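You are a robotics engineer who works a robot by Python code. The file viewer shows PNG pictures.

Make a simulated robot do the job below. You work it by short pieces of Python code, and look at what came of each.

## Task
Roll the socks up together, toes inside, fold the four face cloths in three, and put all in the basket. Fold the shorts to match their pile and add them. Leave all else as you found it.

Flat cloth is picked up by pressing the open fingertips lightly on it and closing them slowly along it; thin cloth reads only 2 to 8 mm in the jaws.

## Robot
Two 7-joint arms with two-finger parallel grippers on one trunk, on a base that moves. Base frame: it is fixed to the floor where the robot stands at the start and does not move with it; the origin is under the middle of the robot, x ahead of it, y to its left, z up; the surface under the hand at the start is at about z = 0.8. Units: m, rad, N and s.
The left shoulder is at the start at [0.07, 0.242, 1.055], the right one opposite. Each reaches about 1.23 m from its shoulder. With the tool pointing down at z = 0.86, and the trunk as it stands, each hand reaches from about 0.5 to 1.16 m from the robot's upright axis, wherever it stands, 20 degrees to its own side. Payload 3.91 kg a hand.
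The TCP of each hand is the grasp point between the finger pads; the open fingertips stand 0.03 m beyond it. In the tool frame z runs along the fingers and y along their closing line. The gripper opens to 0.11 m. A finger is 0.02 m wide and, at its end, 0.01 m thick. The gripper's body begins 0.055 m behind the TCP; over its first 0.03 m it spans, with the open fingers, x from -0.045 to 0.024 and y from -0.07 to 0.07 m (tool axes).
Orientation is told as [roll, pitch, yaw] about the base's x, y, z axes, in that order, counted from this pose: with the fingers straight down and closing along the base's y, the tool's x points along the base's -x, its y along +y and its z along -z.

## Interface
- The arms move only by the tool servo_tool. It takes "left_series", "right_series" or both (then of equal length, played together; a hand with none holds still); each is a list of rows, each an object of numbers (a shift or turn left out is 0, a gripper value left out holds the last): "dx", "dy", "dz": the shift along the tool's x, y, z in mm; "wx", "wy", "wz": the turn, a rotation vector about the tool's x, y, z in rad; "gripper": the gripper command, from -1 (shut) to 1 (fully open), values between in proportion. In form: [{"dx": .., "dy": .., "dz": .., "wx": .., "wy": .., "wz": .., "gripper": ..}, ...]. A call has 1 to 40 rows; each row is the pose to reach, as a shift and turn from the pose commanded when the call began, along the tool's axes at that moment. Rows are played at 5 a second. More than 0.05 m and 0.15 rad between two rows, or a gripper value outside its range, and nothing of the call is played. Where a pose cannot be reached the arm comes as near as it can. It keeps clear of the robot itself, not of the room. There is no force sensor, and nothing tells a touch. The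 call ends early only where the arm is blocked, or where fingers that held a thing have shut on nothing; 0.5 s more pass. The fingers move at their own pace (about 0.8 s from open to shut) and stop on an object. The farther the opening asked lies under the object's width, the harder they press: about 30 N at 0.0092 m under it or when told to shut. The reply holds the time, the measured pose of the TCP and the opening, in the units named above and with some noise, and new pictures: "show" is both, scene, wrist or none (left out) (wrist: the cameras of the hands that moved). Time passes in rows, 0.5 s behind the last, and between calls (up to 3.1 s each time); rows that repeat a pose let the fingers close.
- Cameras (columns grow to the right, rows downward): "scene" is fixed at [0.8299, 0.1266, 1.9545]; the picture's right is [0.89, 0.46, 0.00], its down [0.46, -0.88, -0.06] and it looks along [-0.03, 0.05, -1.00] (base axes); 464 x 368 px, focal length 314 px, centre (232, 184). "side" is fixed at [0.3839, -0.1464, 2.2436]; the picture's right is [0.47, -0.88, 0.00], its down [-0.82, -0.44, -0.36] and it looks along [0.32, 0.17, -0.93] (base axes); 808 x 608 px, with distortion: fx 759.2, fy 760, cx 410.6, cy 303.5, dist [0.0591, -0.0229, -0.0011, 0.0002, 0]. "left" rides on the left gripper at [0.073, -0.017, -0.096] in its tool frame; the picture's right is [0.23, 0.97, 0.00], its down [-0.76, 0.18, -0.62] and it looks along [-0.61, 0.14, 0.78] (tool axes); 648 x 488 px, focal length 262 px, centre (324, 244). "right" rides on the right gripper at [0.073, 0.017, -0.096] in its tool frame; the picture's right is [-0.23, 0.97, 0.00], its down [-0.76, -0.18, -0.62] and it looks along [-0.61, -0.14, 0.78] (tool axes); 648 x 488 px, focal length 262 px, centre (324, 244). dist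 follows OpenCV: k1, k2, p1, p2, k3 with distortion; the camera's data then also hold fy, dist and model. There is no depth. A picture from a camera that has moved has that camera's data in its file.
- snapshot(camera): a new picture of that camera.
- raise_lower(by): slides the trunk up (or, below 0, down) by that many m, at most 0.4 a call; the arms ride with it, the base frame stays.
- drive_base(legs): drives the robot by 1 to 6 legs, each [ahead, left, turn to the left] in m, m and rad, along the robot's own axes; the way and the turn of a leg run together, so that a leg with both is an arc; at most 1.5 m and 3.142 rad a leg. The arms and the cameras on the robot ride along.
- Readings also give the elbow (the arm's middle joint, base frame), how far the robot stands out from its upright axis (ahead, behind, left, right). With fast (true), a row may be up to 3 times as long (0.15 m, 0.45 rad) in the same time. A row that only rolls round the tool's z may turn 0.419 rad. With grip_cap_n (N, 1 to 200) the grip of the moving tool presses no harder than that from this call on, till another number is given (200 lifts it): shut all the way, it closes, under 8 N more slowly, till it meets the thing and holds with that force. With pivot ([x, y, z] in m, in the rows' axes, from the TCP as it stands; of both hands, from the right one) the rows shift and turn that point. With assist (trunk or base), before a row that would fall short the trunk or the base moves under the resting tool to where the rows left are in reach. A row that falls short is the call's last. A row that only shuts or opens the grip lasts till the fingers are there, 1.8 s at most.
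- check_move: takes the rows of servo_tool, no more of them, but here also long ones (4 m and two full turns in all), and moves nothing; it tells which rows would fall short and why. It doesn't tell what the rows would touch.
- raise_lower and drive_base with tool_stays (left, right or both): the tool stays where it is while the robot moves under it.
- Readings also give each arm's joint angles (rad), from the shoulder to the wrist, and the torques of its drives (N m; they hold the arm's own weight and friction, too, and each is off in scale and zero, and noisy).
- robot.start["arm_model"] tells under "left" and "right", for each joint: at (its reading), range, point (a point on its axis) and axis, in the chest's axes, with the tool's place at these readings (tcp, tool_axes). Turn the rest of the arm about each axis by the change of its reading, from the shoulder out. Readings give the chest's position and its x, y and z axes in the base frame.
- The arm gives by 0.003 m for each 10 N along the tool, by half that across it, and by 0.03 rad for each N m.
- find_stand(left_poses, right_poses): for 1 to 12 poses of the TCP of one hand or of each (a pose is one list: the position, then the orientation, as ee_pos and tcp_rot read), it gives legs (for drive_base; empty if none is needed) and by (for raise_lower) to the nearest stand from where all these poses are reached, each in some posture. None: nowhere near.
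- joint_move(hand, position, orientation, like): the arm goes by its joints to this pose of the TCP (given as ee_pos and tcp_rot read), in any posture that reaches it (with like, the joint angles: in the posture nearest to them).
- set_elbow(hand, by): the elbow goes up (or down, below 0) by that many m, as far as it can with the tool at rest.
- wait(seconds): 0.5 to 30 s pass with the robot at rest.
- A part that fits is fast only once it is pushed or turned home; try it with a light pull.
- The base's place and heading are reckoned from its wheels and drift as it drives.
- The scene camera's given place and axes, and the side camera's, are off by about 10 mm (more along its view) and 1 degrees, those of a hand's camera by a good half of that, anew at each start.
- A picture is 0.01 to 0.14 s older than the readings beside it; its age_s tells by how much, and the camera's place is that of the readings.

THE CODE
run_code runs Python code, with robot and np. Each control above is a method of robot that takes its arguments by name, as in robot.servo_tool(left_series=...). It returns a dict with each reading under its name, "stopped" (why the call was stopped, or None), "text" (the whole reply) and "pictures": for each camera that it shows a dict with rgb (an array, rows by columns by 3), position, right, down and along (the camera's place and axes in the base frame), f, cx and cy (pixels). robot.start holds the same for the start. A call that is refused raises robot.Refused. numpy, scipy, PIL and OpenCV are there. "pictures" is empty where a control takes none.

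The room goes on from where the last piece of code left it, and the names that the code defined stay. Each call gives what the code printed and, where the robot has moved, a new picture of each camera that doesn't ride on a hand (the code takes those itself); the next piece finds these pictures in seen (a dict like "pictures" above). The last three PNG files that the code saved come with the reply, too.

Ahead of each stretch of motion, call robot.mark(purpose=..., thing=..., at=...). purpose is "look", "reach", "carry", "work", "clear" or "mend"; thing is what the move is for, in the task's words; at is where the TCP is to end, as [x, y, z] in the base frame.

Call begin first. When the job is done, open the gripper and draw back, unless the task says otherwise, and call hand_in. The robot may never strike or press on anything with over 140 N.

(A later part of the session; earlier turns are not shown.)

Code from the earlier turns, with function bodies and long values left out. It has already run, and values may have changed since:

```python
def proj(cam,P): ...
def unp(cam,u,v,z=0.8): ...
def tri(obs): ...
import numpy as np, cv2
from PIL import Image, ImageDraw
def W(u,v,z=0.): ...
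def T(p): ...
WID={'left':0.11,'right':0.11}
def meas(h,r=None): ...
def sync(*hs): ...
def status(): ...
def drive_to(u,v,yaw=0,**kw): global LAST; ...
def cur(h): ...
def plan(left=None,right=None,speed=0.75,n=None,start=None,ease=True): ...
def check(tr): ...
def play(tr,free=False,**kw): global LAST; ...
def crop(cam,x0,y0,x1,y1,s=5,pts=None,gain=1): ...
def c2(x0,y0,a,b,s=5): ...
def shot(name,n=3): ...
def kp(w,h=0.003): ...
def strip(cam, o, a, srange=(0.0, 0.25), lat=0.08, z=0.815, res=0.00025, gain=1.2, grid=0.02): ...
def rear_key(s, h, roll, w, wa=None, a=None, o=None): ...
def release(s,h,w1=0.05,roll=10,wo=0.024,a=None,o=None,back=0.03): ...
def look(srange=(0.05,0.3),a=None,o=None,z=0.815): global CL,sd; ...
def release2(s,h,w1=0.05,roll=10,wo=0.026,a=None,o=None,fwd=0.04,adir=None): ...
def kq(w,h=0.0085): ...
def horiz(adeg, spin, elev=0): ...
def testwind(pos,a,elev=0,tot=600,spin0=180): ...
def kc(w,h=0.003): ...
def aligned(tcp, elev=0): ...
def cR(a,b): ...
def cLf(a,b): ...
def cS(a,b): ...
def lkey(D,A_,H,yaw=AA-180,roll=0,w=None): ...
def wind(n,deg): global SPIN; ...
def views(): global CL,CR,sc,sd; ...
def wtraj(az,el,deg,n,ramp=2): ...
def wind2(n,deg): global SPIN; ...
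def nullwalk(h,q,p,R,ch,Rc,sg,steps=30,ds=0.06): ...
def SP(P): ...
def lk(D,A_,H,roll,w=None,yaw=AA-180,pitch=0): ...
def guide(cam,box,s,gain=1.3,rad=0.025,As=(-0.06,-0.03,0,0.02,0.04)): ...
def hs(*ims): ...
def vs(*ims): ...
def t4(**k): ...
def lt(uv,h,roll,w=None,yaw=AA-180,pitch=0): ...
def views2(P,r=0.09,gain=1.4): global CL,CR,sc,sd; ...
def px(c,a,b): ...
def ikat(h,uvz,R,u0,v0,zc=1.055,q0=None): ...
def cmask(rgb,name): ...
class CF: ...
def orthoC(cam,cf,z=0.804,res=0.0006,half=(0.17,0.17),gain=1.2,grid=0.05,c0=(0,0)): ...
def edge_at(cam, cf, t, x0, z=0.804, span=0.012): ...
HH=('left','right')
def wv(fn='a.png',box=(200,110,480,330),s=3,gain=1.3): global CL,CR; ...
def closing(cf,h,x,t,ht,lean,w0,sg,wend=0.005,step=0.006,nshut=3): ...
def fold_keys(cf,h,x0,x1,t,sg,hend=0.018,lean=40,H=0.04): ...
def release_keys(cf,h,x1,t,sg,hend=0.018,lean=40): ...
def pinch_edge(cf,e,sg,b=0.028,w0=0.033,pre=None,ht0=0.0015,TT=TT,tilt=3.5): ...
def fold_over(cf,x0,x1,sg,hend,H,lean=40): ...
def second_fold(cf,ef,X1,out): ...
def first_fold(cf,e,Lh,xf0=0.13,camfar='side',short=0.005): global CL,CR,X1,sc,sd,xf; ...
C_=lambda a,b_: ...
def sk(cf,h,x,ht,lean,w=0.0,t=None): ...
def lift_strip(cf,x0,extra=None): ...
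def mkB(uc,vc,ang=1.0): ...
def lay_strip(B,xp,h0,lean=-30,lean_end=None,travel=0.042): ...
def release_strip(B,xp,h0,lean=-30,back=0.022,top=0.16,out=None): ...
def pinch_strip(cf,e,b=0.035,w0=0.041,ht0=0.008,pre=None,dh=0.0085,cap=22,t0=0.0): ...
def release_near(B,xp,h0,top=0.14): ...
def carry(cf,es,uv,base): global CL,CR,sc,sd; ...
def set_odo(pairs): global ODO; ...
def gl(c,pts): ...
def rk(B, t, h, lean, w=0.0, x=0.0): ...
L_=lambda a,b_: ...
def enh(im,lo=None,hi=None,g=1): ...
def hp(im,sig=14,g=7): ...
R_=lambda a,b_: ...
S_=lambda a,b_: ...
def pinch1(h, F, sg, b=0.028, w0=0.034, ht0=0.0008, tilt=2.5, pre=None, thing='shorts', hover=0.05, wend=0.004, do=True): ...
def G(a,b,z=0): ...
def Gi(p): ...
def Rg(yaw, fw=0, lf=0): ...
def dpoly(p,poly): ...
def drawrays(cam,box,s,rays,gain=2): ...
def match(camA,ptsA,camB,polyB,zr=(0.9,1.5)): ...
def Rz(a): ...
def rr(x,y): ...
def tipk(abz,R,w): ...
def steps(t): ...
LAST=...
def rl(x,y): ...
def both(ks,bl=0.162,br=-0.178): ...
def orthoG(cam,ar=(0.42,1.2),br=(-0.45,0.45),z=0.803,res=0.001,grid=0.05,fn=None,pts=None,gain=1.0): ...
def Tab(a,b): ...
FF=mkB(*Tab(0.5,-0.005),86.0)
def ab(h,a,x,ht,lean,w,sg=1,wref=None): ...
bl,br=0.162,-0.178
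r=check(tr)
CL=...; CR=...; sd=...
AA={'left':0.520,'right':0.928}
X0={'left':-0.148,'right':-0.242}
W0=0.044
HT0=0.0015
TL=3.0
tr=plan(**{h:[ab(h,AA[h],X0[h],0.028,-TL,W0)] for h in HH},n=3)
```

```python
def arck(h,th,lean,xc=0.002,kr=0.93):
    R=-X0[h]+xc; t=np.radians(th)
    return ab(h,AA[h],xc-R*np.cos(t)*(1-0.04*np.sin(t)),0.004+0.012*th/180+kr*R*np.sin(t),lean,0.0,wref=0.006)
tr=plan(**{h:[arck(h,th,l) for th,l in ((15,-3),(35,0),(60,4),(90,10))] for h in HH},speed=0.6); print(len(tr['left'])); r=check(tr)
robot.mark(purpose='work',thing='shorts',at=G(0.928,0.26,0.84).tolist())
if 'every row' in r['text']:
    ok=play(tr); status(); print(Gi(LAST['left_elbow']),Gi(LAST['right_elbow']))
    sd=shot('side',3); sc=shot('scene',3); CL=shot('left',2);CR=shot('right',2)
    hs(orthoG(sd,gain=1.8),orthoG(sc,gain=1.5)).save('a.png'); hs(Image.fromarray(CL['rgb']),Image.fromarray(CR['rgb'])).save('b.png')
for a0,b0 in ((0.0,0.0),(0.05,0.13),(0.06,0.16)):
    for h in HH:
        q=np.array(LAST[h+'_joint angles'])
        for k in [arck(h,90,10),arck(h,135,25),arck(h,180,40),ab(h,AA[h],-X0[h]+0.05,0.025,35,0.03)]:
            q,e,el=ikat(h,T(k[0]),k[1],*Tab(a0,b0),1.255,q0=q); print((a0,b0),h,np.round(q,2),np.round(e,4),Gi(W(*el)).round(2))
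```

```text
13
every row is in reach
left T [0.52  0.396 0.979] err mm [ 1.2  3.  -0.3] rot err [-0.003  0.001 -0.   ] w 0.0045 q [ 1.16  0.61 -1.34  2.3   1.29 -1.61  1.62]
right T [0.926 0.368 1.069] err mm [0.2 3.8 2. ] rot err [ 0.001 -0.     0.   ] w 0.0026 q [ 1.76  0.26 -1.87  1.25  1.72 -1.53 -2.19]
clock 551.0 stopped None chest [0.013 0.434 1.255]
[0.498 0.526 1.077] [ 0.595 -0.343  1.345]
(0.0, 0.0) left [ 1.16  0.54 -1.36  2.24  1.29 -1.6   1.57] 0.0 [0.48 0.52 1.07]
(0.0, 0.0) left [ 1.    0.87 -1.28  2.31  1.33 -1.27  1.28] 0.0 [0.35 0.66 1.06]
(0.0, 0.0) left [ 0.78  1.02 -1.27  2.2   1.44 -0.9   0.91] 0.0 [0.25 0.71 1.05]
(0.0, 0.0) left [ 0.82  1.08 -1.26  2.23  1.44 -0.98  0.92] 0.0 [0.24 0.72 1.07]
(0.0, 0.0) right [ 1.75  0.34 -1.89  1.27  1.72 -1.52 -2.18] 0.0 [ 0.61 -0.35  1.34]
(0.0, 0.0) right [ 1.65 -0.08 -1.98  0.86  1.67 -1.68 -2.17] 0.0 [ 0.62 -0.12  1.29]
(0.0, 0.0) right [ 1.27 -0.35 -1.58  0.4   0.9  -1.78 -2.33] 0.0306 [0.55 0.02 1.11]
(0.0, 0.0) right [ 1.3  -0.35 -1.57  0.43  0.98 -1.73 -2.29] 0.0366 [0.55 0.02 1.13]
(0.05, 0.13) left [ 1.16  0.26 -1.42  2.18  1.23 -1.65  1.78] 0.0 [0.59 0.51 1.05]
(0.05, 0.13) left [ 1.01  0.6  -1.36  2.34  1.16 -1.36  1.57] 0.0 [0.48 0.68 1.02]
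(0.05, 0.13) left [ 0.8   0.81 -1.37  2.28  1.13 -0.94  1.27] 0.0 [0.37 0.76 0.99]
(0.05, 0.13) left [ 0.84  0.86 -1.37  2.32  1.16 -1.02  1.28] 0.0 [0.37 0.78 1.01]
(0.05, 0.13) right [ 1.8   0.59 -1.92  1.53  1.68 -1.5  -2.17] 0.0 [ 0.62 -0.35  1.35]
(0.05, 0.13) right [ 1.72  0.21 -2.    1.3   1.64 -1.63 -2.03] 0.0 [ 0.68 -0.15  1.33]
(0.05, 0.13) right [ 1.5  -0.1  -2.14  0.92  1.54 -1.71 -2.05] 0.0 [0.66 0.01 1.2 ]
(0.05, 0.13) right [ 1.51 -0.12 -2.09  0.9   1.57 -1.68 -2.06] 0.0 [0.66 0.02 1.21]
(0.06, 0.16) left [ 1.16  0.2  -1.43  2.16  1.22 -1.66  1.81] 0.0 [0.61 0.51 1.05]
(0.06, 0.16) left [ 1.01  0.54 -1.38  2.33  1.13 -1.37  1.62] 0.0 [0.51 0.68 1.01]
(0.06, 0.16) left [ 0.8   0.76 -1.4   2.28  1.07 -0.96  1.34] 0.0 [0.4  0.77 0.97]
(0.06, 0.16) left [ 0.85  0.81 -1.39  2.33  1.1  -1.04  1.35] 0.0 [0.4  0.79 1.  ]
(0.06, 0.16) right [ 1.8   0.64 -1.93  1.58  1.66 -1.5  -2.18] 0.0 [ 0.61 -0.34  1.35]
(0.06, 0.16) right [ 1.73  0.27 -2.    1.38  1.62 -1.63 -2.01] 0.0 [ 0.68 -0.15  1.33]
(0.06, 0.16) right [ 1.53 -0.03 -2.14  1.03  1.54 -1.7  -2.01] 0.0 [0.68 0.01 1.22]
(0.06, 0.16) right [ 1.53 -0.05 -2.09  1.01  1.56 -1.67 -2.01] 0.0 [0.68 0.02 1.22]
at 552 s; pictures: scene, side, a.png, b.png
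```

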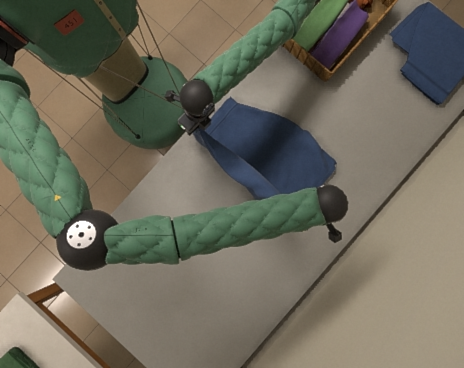

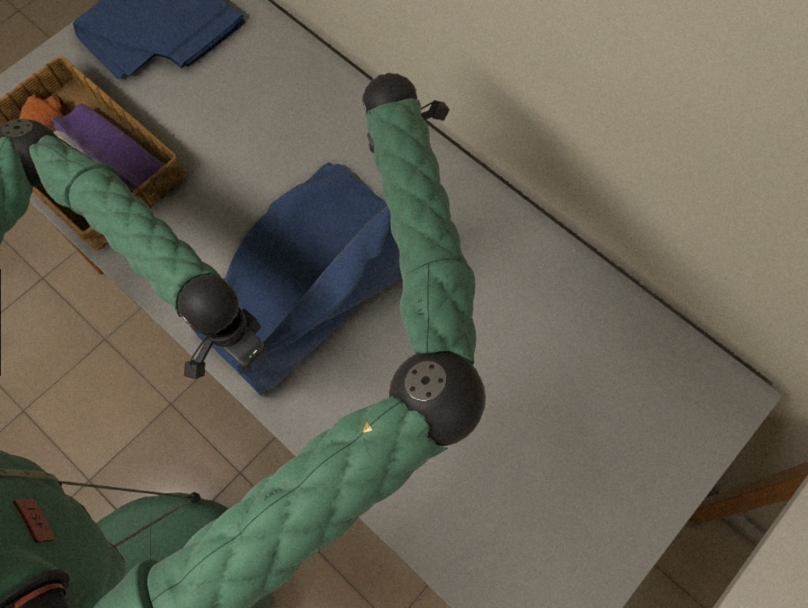

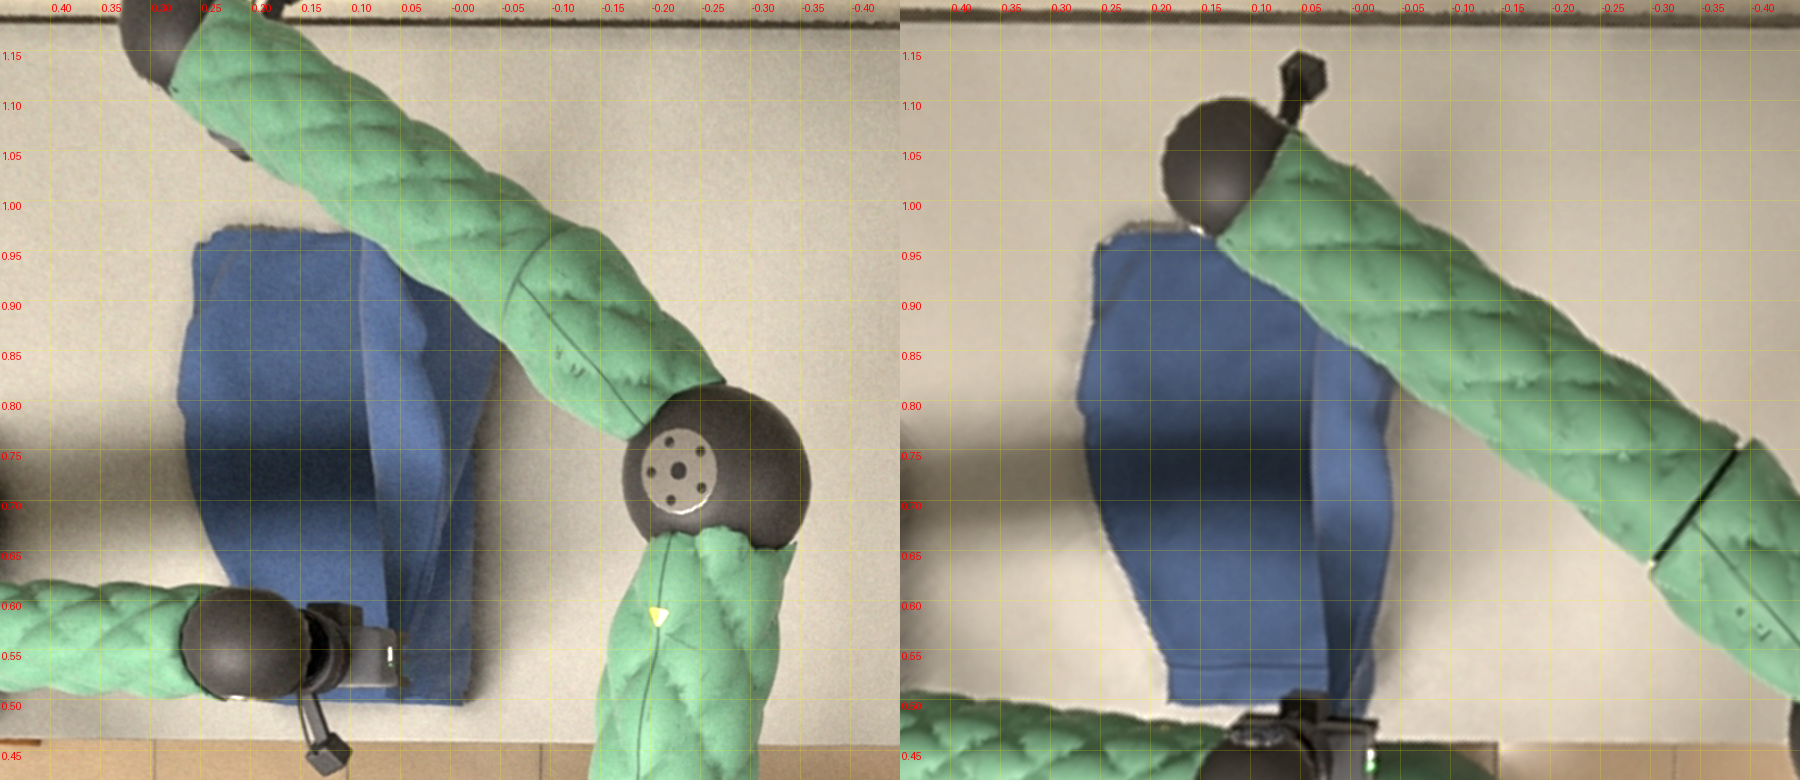

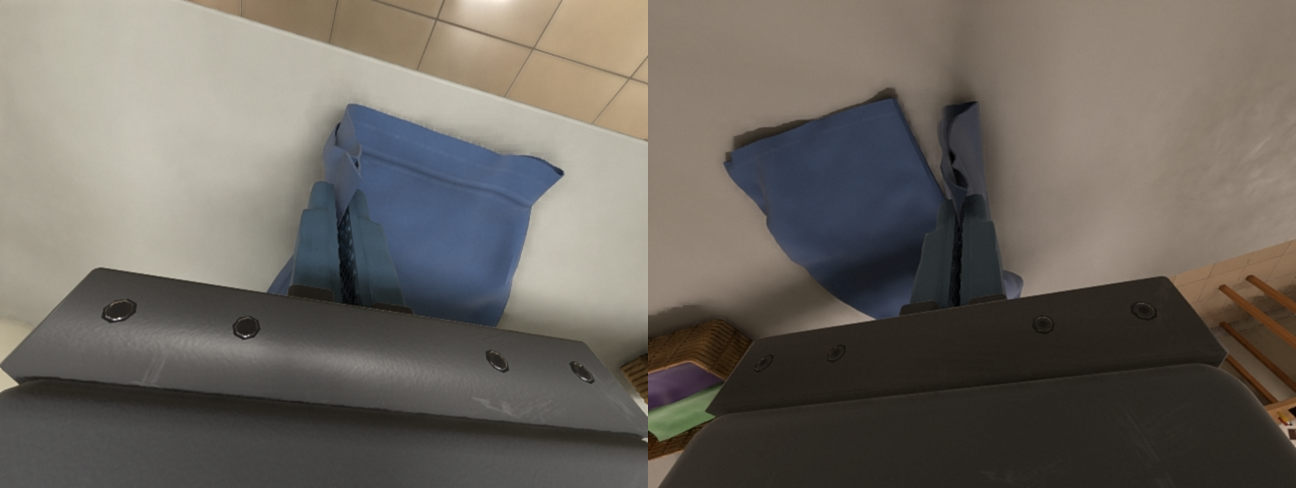

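```python
keep={h:cur(h) for h in HH}
robot.mark(purpose='work',thing='shorts',at=G(0.928,0.26,0.84).tolist())
drive_to(*Tab(0.04,0.10),yaw=-4,tool_stays='both'); print(LAST['stopped'])
WID['left']=0;WID['right']=0
print(Gi(LAST['left_elbow']),Gi(LAST['right_elbow']))
if LAST['left_elbow'][2]<1.13:
    LAST=robot.set_elbow(hand='left',by=float(1.16-LAST['left_elbow'][2])); sync(); WID['left']=0;WID['right']=0
status(); print([ (Gi(meas(h)[0])-Gi(keep[h][0])).round(4) for h in HH],Gi(LAST['left_elbow']),Gi(LAST['right_elbow']))
CL=shot('left',3);CR=shot('right',3); sd=shot('side',4)
hs(orthoG(CL,(0.45,0.75),(-0.05,0.3),z=0.804,res=0.0005,grid=0.02,gain=1.4),orthoG(CR,(0.72,1.02),(-0.05,0.32),z=0.806,res=0.0005,grid=0.02,gain=1.9)).save('a.png')
```

```text
None
[0.582 0.513 1.058] [ 0.6   -0.349  1.354]
left T [0.518 0.391 0.979] err mm [0. 0. 0.] rot err [0. 0. 0.] w 0.0045 q [ 1.37  0.4  -1.57  2.26  1.32 -1.46  1.85]
right T [0.924 0.363 1.068] err mm [0. 0. 0.] rot err [0. 0. 0.] w 0.0026 q [ 1.79  0.46 -1.89  1.47  1.69 -1.51 -2.17]
clock 556.6 stopped None chest [0.058 0.526 1.254]
[array([-0.   , -0.002, -0.   ]), array([-0.001, -0.002,  0.001])] [0.609 0.521 1.152] [ 0.599 -0.349  1.354]
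at 557 s; pictures: scene, side, a.png
```

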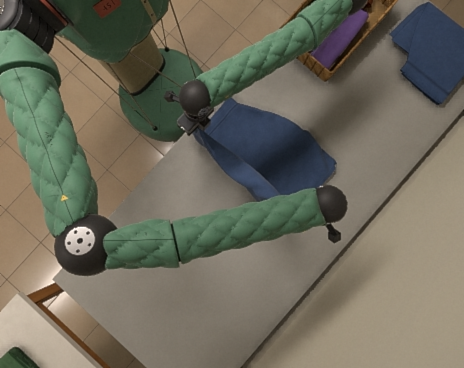

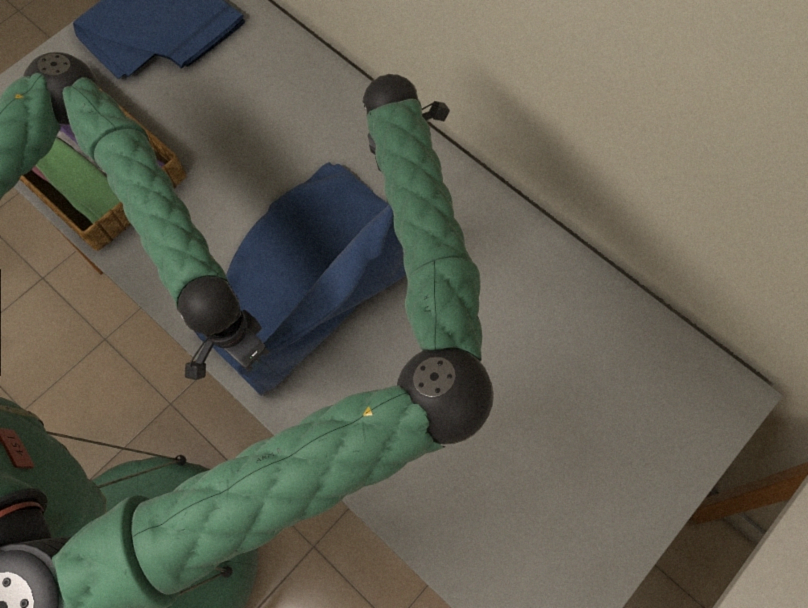

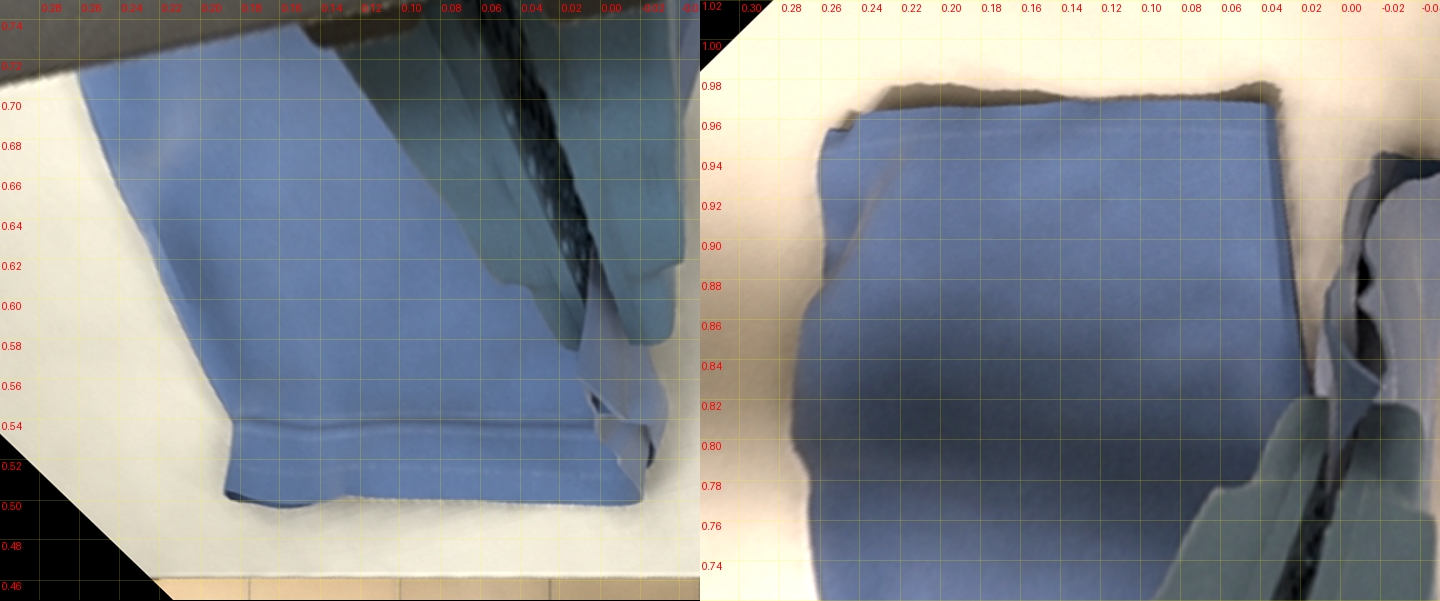

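```python
A1={'left':0.522,'right':0.934}; X1={'left':0.158,'right':0.256}; HE={'left':0.018,'right':0.024}
prof={'right':[(0.045,0.21,16),(0.125,0.155,26),(0.20,0.08,35),(0.256,0.024,40)],'left':[(0.03,0.132,16),(0.08,0.10,26),(0.125,0.055,35),(0.158,0.018,40)]}
tr=plan(**{h:[ab(h,A1[h],x,ht,l,0.0,wref=0.004) for x,ht,l in prof[h]] for h in HH},speed=0.55); print(len(tr['left'])); r=check(tr)
robot.mark(purpose='work',thing='shorts',at=tr['right'][-1][0].tolist())
if 'every row' in r['text']:
    ok=play(tr); status(); print(Gi(LAST['left_elbow']),Gi(LAST['right_elbow']))
    sd=shot('side',4); sc=shot('scene',4); CL=shot('left',2);CR=shot('right',2)
    hs(orthoG(sd,(0.42,1.05),(-0.15,0.45),res=0.0008,gain=1.8),orthoG(sc,(0.42,1.05),(-0.15,0.45),res=0.0008,gain=1.5)).save('a.png'); hs(crop(CL,0,0,648,330,1,gain=1.4),crop(CR,0,0,648,330,1,gain=1.8)).save('b.png')
```

```text
13
every row is in reach
left T [0.533 0.566 0.842] err mm [ 0.5  1.9 -0.2] rot err [-0.002  0.001  0.002] w 0.0044 q [ 1.02  0.97 -1.6   2.32  1.17 -0.75  1.31]
right T [0.951 0.634 0.849] err mm [0.2 1.3 0.6] rot err [-0.    -0.002  0.002] w 0.0026 q [ 1.47 -0.28 -2.12  0.69  1.52 -1.74 -2.17]
clock 560.0 stopped None chest [0.058 0.532 1.255]
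[0.393 0.769 1.081] [0.615 0.038 1.187]
at 560 s; pictures: scene, side, a.png, b.png
```

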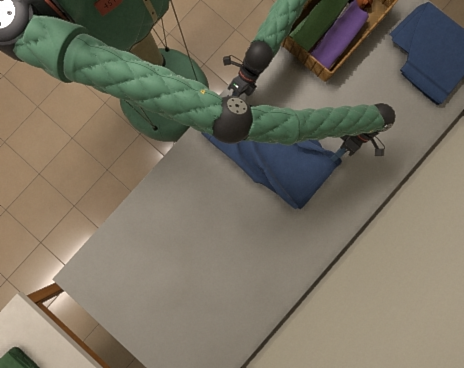

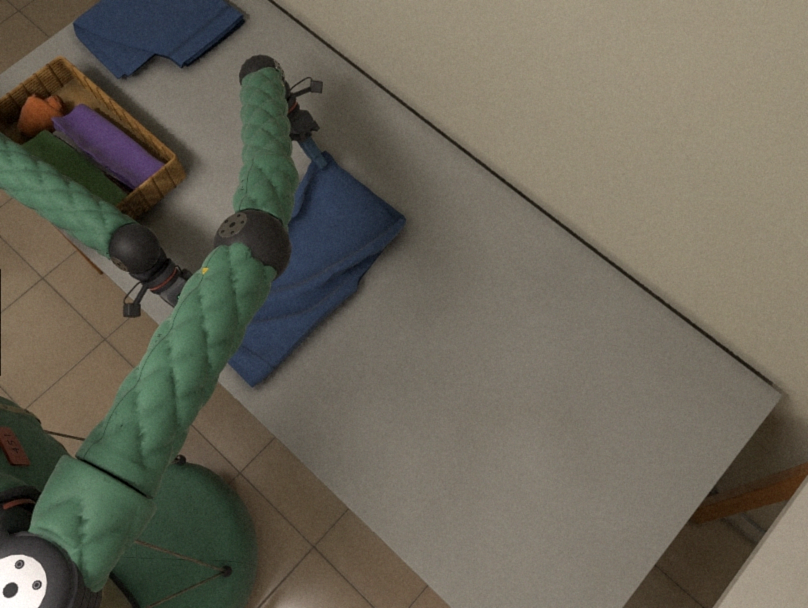

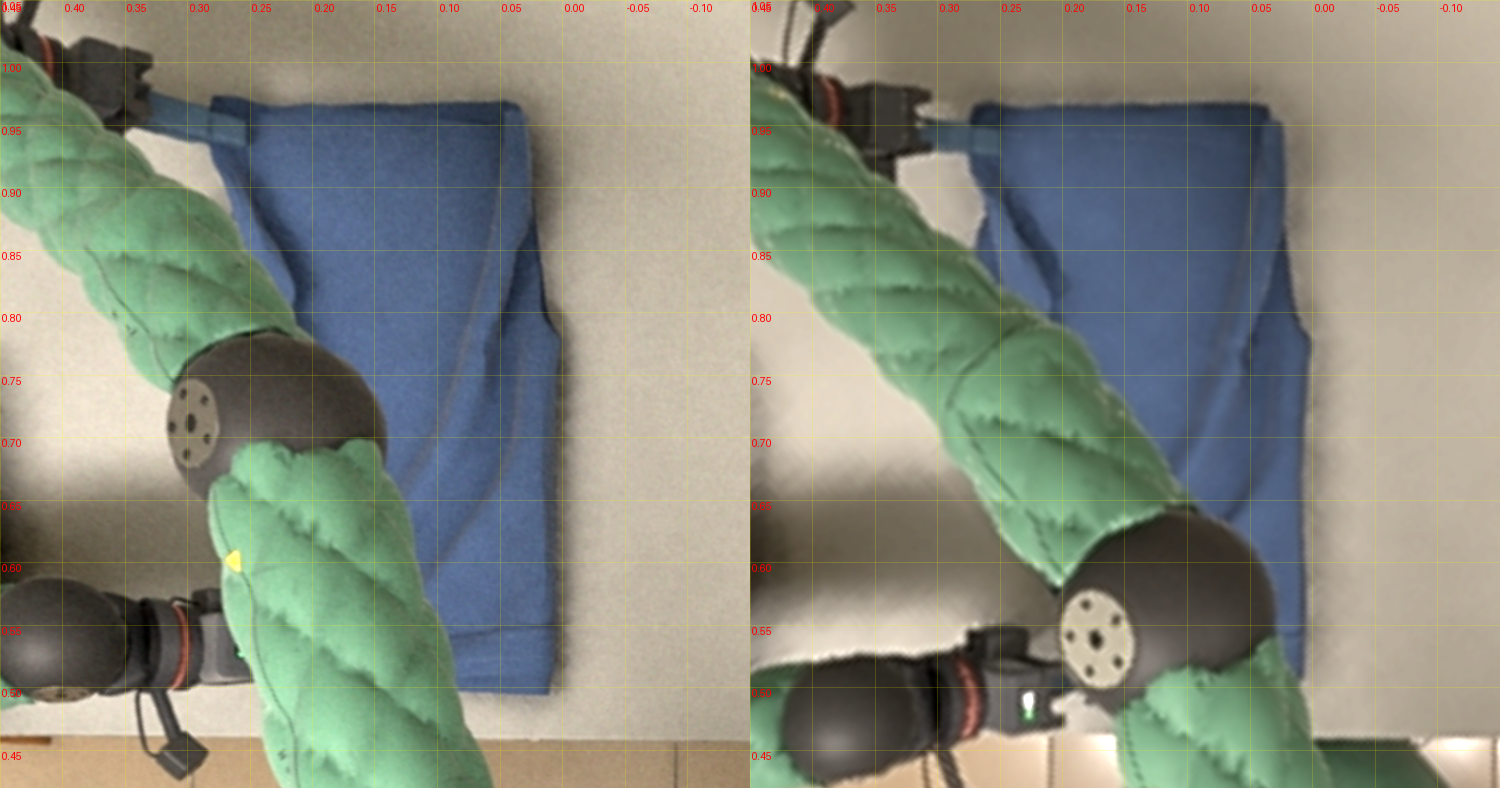

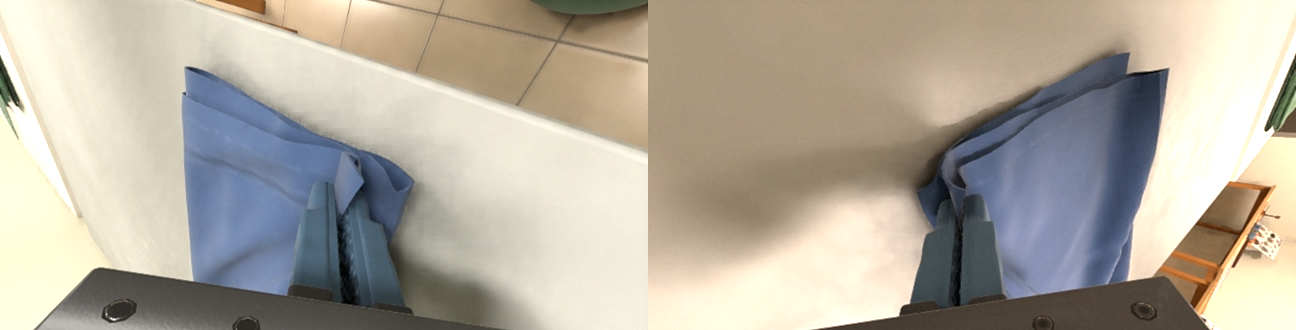

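```python
def relk(h):
    x1=X1[h]; he=HE[h]; a=A1[h]
    return [ab(h,a,x1+0.008,he-0.001,40,0.012),ab(h,a,x1+0.02,he-0.001,38,0.024),ab(h,a,x1+0.034,he,35,0.033),ab(h,a,x1+0.046,he+0.01,28,0.033)]
tr={h:relk(h) for h in HH}
tr=plan(left=[ab('left',0.53,0.225,0.07,18,0.04),tipk((0.66,0.30,0.93),Rg(-45),0.05),tipk((0.78,0.31,0.94),Rg(-90),0.06)],
        right=[ab('right',0.93,0.30,0.085,12,0.04),tipk((0.87,0.12,0.95),Rg(135),0.05),tipk((0.78,-0.04,0.94),Rg(90),0.06)],speed=0.78,start=tr)
print(len(tr['left']),steps(tr['left']),steps(tr['right']),min(np.linalg.norm(l[0]-r_[0]) for l,r_ in zip(tr['left'],tr['right']))); r=check(tr)
robot.mark(purpose='clear',thing='shorts',at=tr['right'][-1][0].tolist())
if 'every row' in r['text']:
    ok=play(tr); status(); print(Gi(LAST['left_elbow']),Gi(LAST['right_elbow']))
    sd=shot('side',6); sc=shot('scene',6); CL=shot('left',2);CR=shot('right',2)
    hs(orthoG(sd,(0.42,1.05),(-0.15,0.45),res=0.0008,gain=1.8),orthoG(sc,(0.42,1.05),(-0.15,0.45),res=0.0008,gain=1.5)).save('a.png'); hs(crop(CL,0,0,648,400,1,gain=1.4),crop(CR,0,0,648,400,1,gain=1.8)).save('b.png')
```

```text
21 (np.float64(0.025846852479341473), 0.1301641043392437) (np.float64(0.030613460392775155), 0.13545651594817149) 0.27083471124538977
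every row is in reach
left T [0.799 0.686 0.97 ] err mm [-0.3  1.5 -0.4] rot err [-0.001 -0.002 -0.002] w 0.0595 q [ 1.5   0.85 -1.65  1.9   1.47 -1.46 -0.52]
right T [0.775 0.337 0.97 ] err mm [ 0.   1.1 -0.1] rot err [-0.001 -0.002  0.002] w 0.0598 q [ 1.73  0.7  -1.95  1.88  1.6  -1.27 -0.41]
clock 565.9 stopped None chest [0.058 0.528 1.255]
[0.492 0.724 1.225] [ 0.542 -0.462  1.313]
at 566 s; pictures: scene, side, a.png, b.png
```

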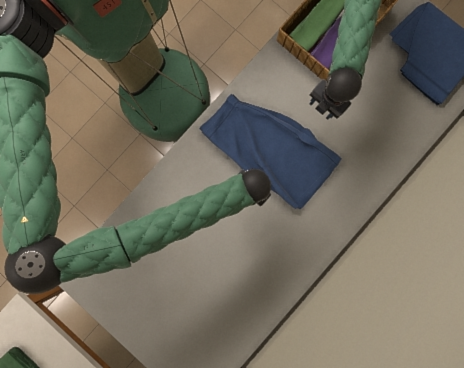

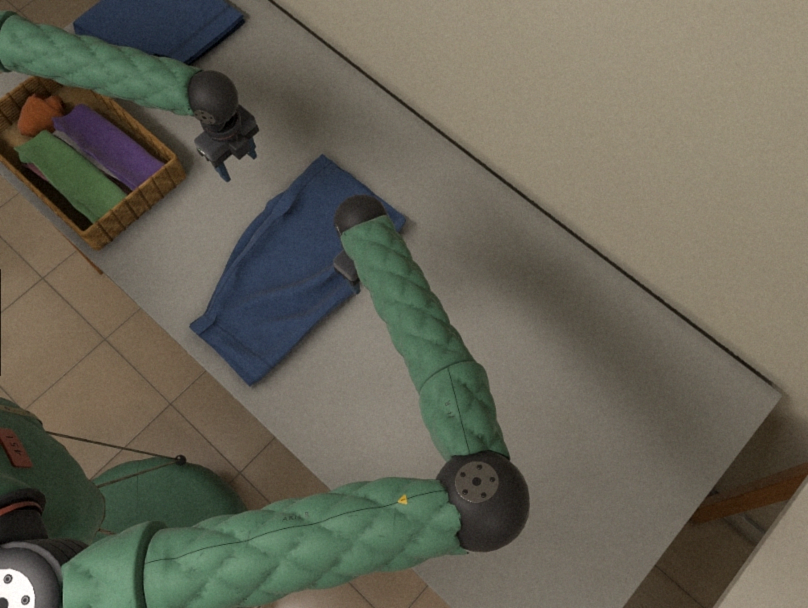

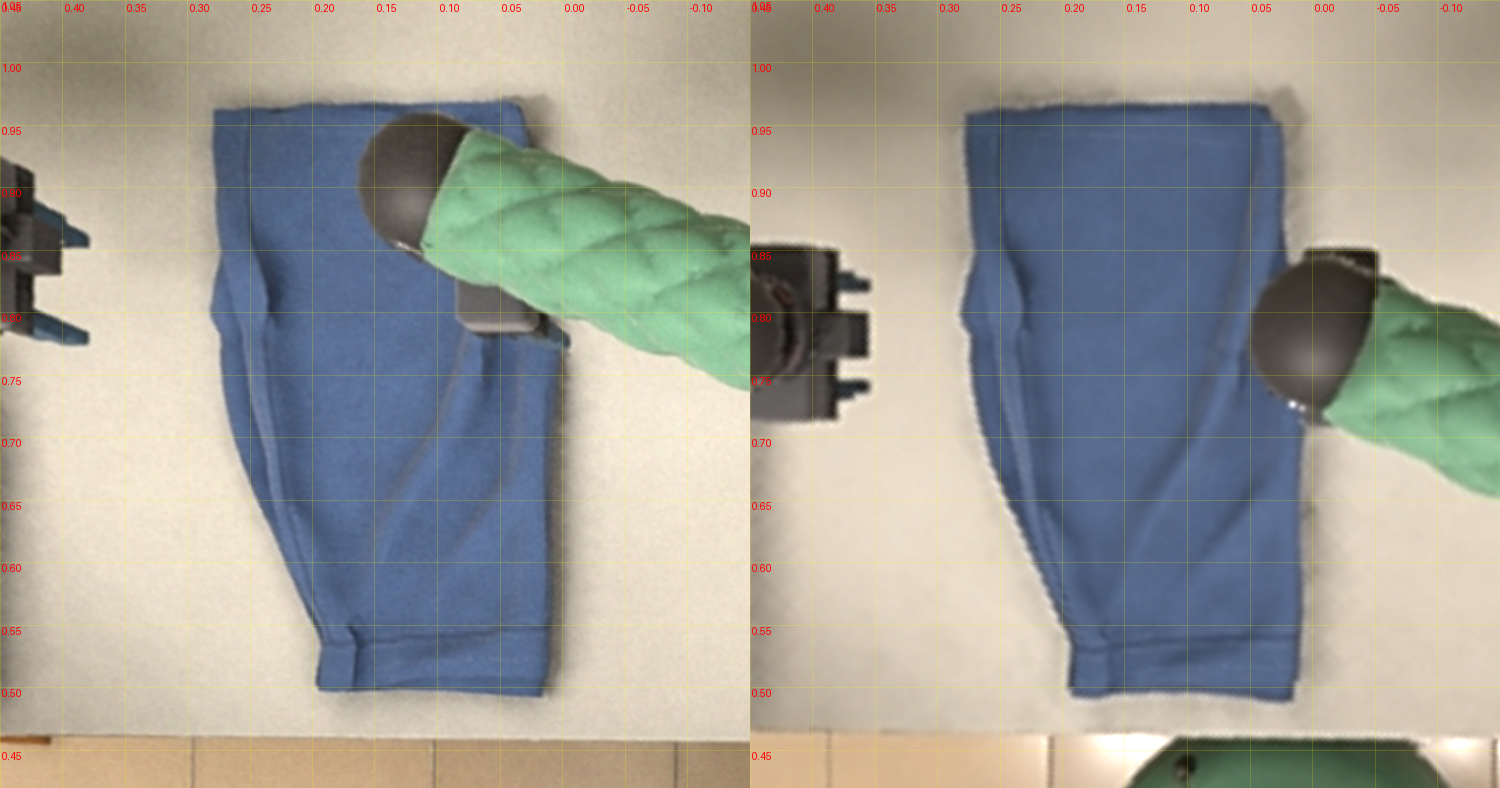

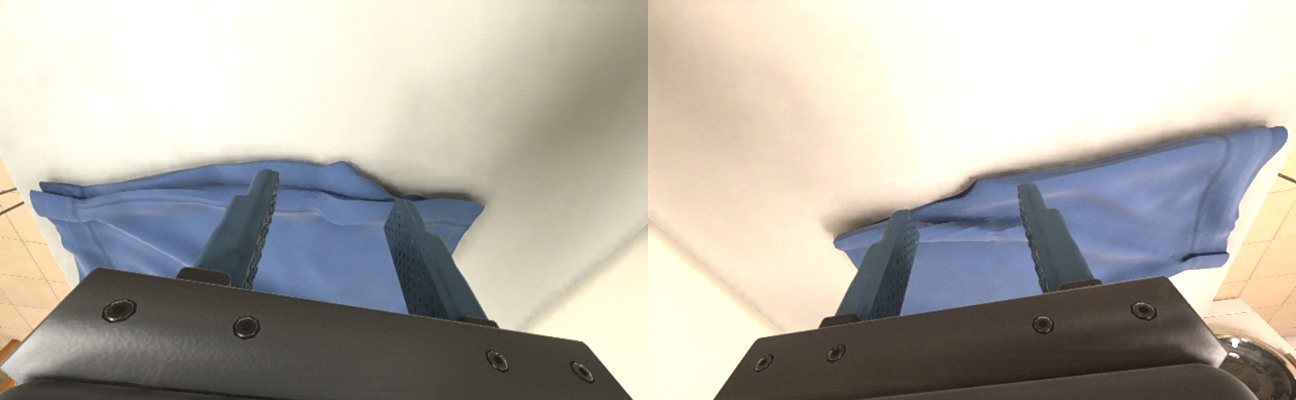

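```python
sd=shot('side',25); sc=shot('scene',20); CL=shot('left',6);CR=shot('right',6)
hs(enh(orthoG(sd,(0.47,1.0),(-0.03,0.33),res=0.0005,grid=0)),enh(orthoG(sc,(0.47,1.0),(-0.03,0.33),res=0.0005,grid=0))).save('a.png')
vs(enh(crop(CL,20,140,500,310,3)),enh(crop(CR,170,110,648,310,3))).save('b.png')
```

```text
at 566 s; pictures: a.png, b.png
```

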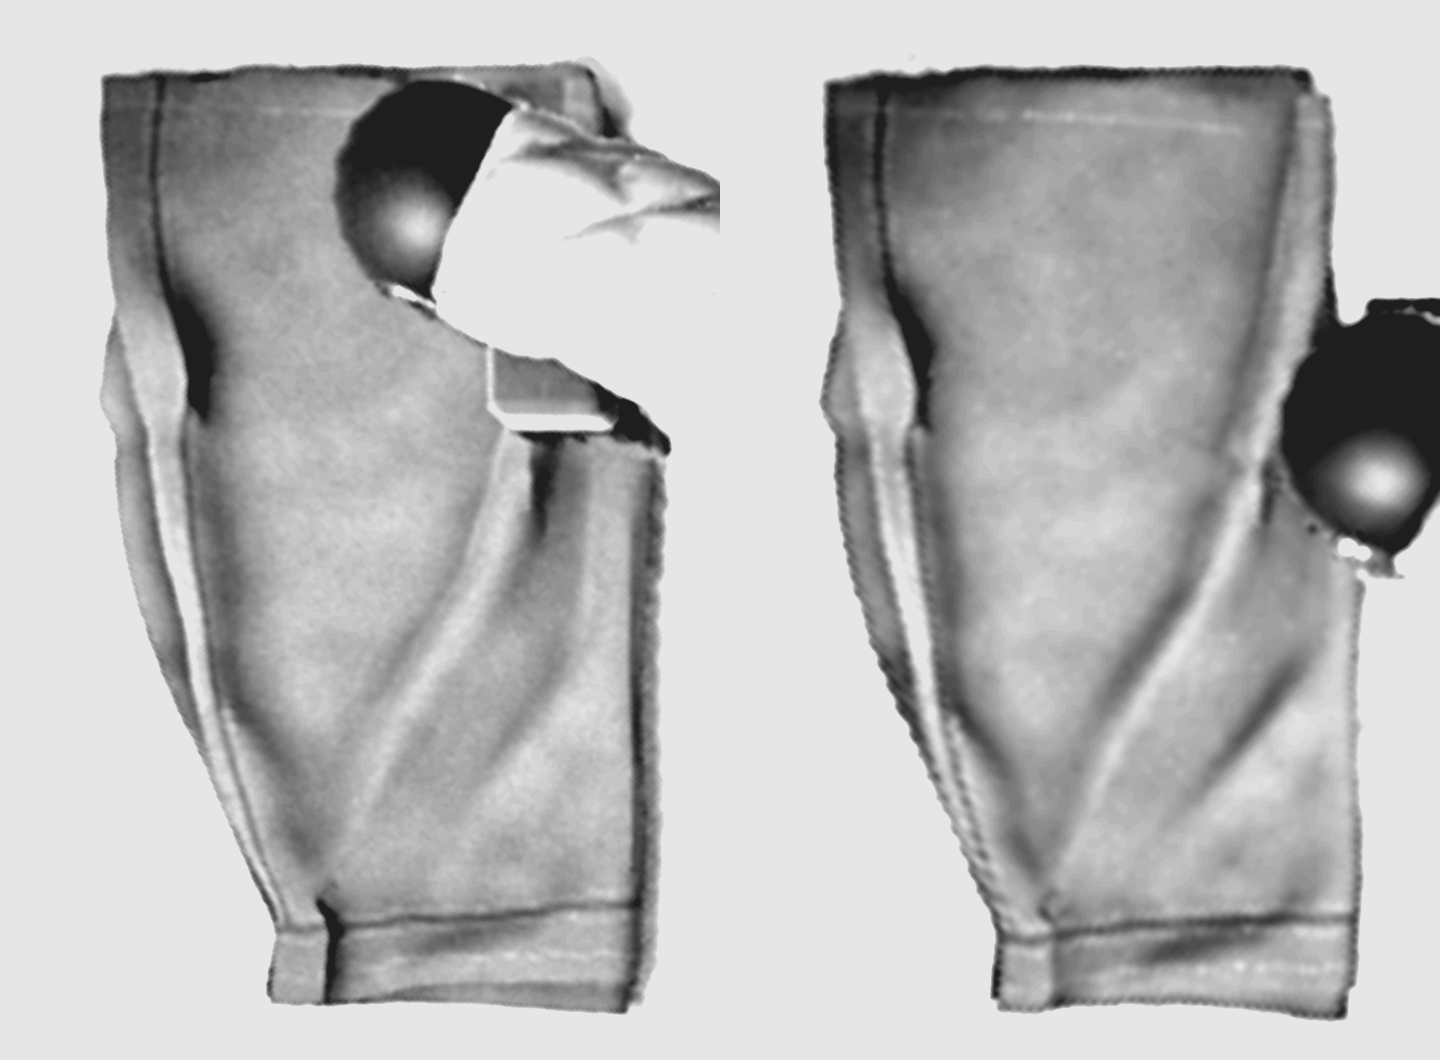

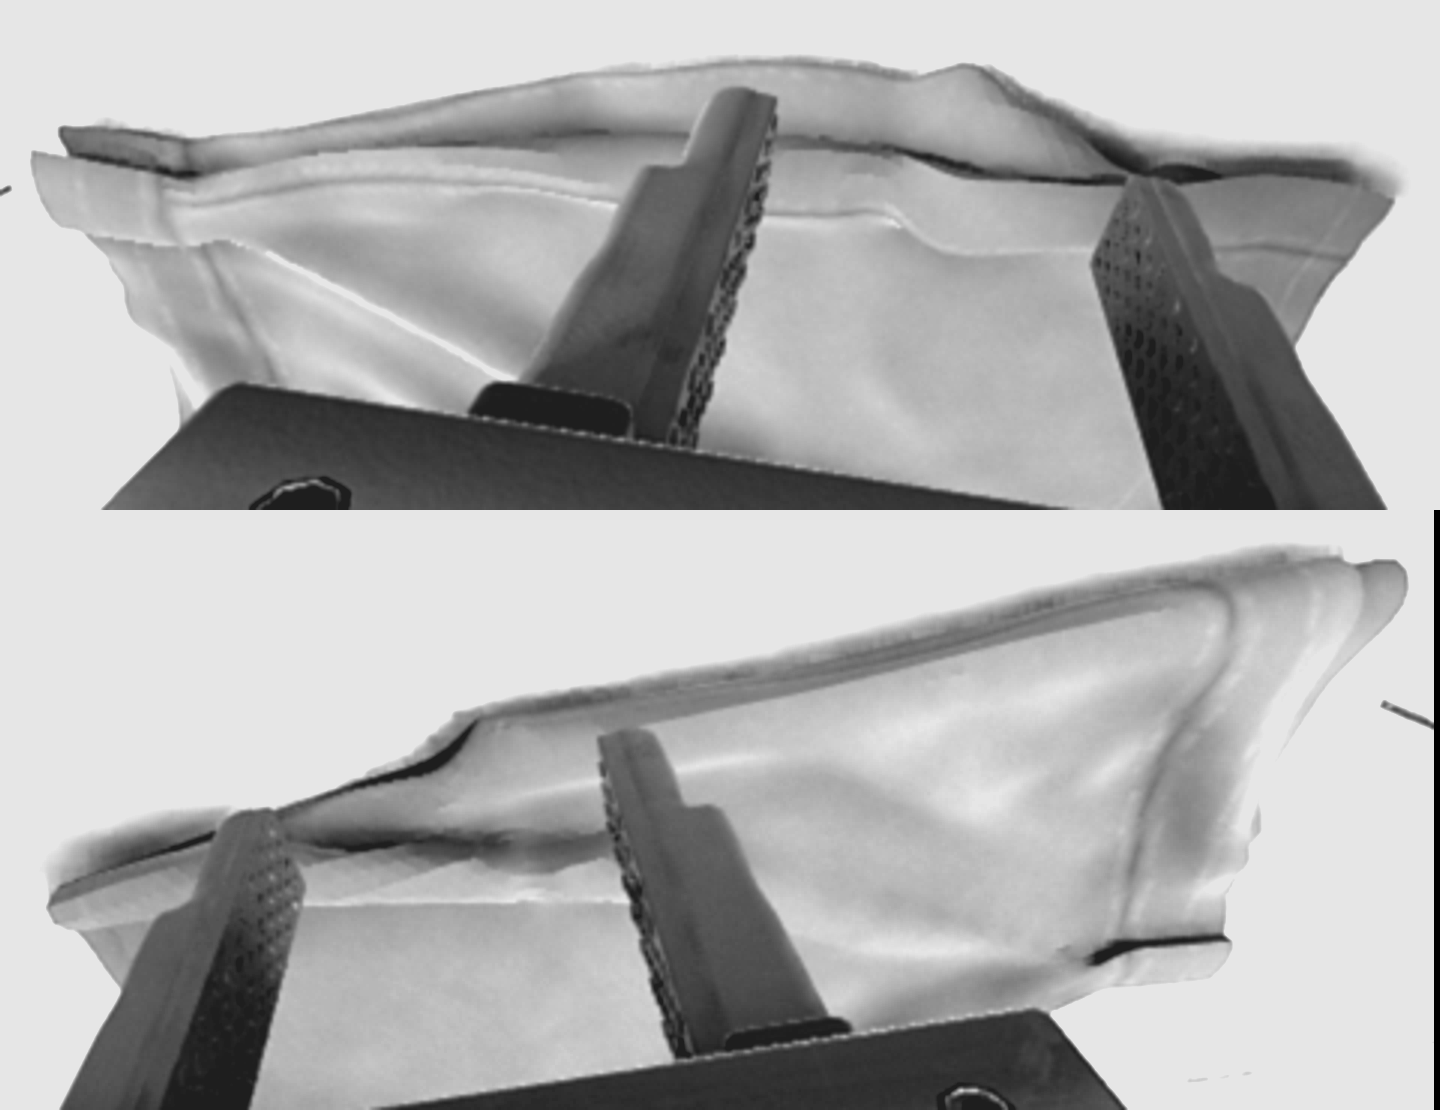

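```python
def fromortho(cam,x,y,ar=(0.47,1.0),br=(-0.03,0.33),res=0.0005,z=0.803): return proj(cam,G(ar[1]-y*res,br[1]-x*res,z))
polyL=[c2(20,140,x,y,3) for x,y in [(200,208),(330,185),(480,180),(610,200),(770,215),(890,215),(915,235),(950,252),(1090,247),(1250,245),(1340,258)]]
for x,y in [(160,150),(163,280),(178,330),(186,390),(186,440),(198,560),(215,700),(250,830)]:
    u,v=fromortho(sd,x,y); zs=np.arange(0.8,0.87,0.0005); Ps=np.array([unp(sd,u,v,z) for z in zs]); e=np.array([dpoly(proj(CL,P),np.array(polyL)) for P in Ps]); i=e.argmin(); print(Gi(Ps[i]).round(3),e[i].round(1))
print('edge top half')
polyE=[c2(20,140,x,y,3) for x,y in [(240,165),(400,148),(600,150),(780,150),(900,155),(950,178),(1120,182),(1300,175)]]
for x,y in [(104,150),(118,320),(135,390),(150,450),(172,560),(195,690)]:
    u,v=fromortho(sd,x,y); zs=np.arange(0.8,0.87,0.0005); Ps=np.array([unp(sd,u,v,z) for z in zs]); e=np.array([dpoly(proj(CL,P),np.array(polyE)) for P in Ps]); i=e.argmin(); print(Gi(Ps[i]).round(3),e[i].round(1))
```

```text
[0.921 0.245 0.814] 0.2
[0.852 0.237 0.826] 0.2
[0.828 0.229 0.826] 0.1
[0.799 0.226 0.825] 0.0
[0.775 0.228 0.821] 0.2
[0.715 0.22  0.825] 0.1
[0.647 0.213 0.823] 0.2
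[0.582 0.194 0.826] 0.2
edge top half
[0.922 0.274 0.811] 0.0
[0.833 0.259 0.826] 0.0
[0.799 0.252 0.824] 0.2
[0.772 0.249 0.815] 0.0
[0.717 0.238 0.815] 0.2
[0.652 0.224 0.819] 0.1
at 566 s; pictures: none, as the robot has not moved
```

```python
a_=0.79; w0=0.048; xi=0.209; xo=xi+w0   # b of the inner and outer pads
def lk(b,ht,lean,w,wref=None): return ab('left',a_,b+0.005,ht,lean,w,1,wref) if False else FF.key('left',b+0.005,-(a_-0.5),ht,lean,w,-1,wref)
print(Gi(lk(xi,0.012,0,w0)[0]),Gi(ab('left',a_,xi+0.005,0.012,0,w0)[0]))
```

```text
[0.79  0.233 0.842] [0.79  0.185 0.842]
at 566 s; pictures: none, as the robot has not moved
```

```python
a_=0.79; w0=0.05; xo=0.258+0.005
tr=plan(left=[tipk((0.79,0.255,0.885),Rg(-30),0.05),ab('left',a_,xo,0.04,0,w0)],speed=0.85)
tr['left']+=[ab('left',a_,xo,h_,0,w0) for h_ in (0.022,0.013,0.011)]+[ab('left',a_,xo,0.011,0,w,1,max(w,0.005)) for w in (0.04,0.03,0.02,0.01,0,0)]
tr=plan(left=[ab('left',a_,xo+0.012,0.022,14,0,1,0.005),ab('left',a_,xo+0.026,0.02,30,0,1,0.005)],n=5,start=tr)
print(len(tr['left']),steps(tr['left'])); r=check(tr)
robot.mark(purpose='work',thing='shorts',at=tr['left'][-1][0].tolist())
if 'every row' in r['text']:
    ok=play(tr); status(); print(Gi(LAST['left_elbow']),Gi(LAST['right_elbow']))
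    sd=shot('side',8); sc=shot('scene',8); CL=shot('left',2);CR=shot('right',2)
    hs(enh(orthoG(sd,(0.47,1.0),(-0.03,0.35),res=0.0005,grid=0.05)),enh(orthoG(sc,(0.47,1.0),(-0.03,0.35),res=0.0005,grid=0.05))).save('a.png'); hs(crop(CL,100,0,548,330,2,gain=1.4),crop(CR,150,50,648,330,2,gain=1.8)).save('b.png')
```

```text
27 (np.float64(0.018000000000000016), 0.14823372184156353)
every row is in reach
left T [0.809 0.673 0.847] err mm [ 0.3  1.7 -0.2] rot err [-0.001 -0.002 -0.   ] w 0.0034 q [ 1.16  0.91 -1.47  1.78  1.65 -1.01  0.74]
right T [0.775 0.337 0.97 ] err mm [0.  1.5 0. ] rot err [-0.001 -0.002  0.002] w 0.0598 q [ 1.73  0.7  -1.95  1.88  1.6  -1.27 -0.41]
clock 571.8 stopped None chest [0.057 0.528 1.255]
[0.44  0.748 1.113] [ 0.542 -0.462  1.312]
at 572 s; pictures: scene, side, a.png, b.png
```

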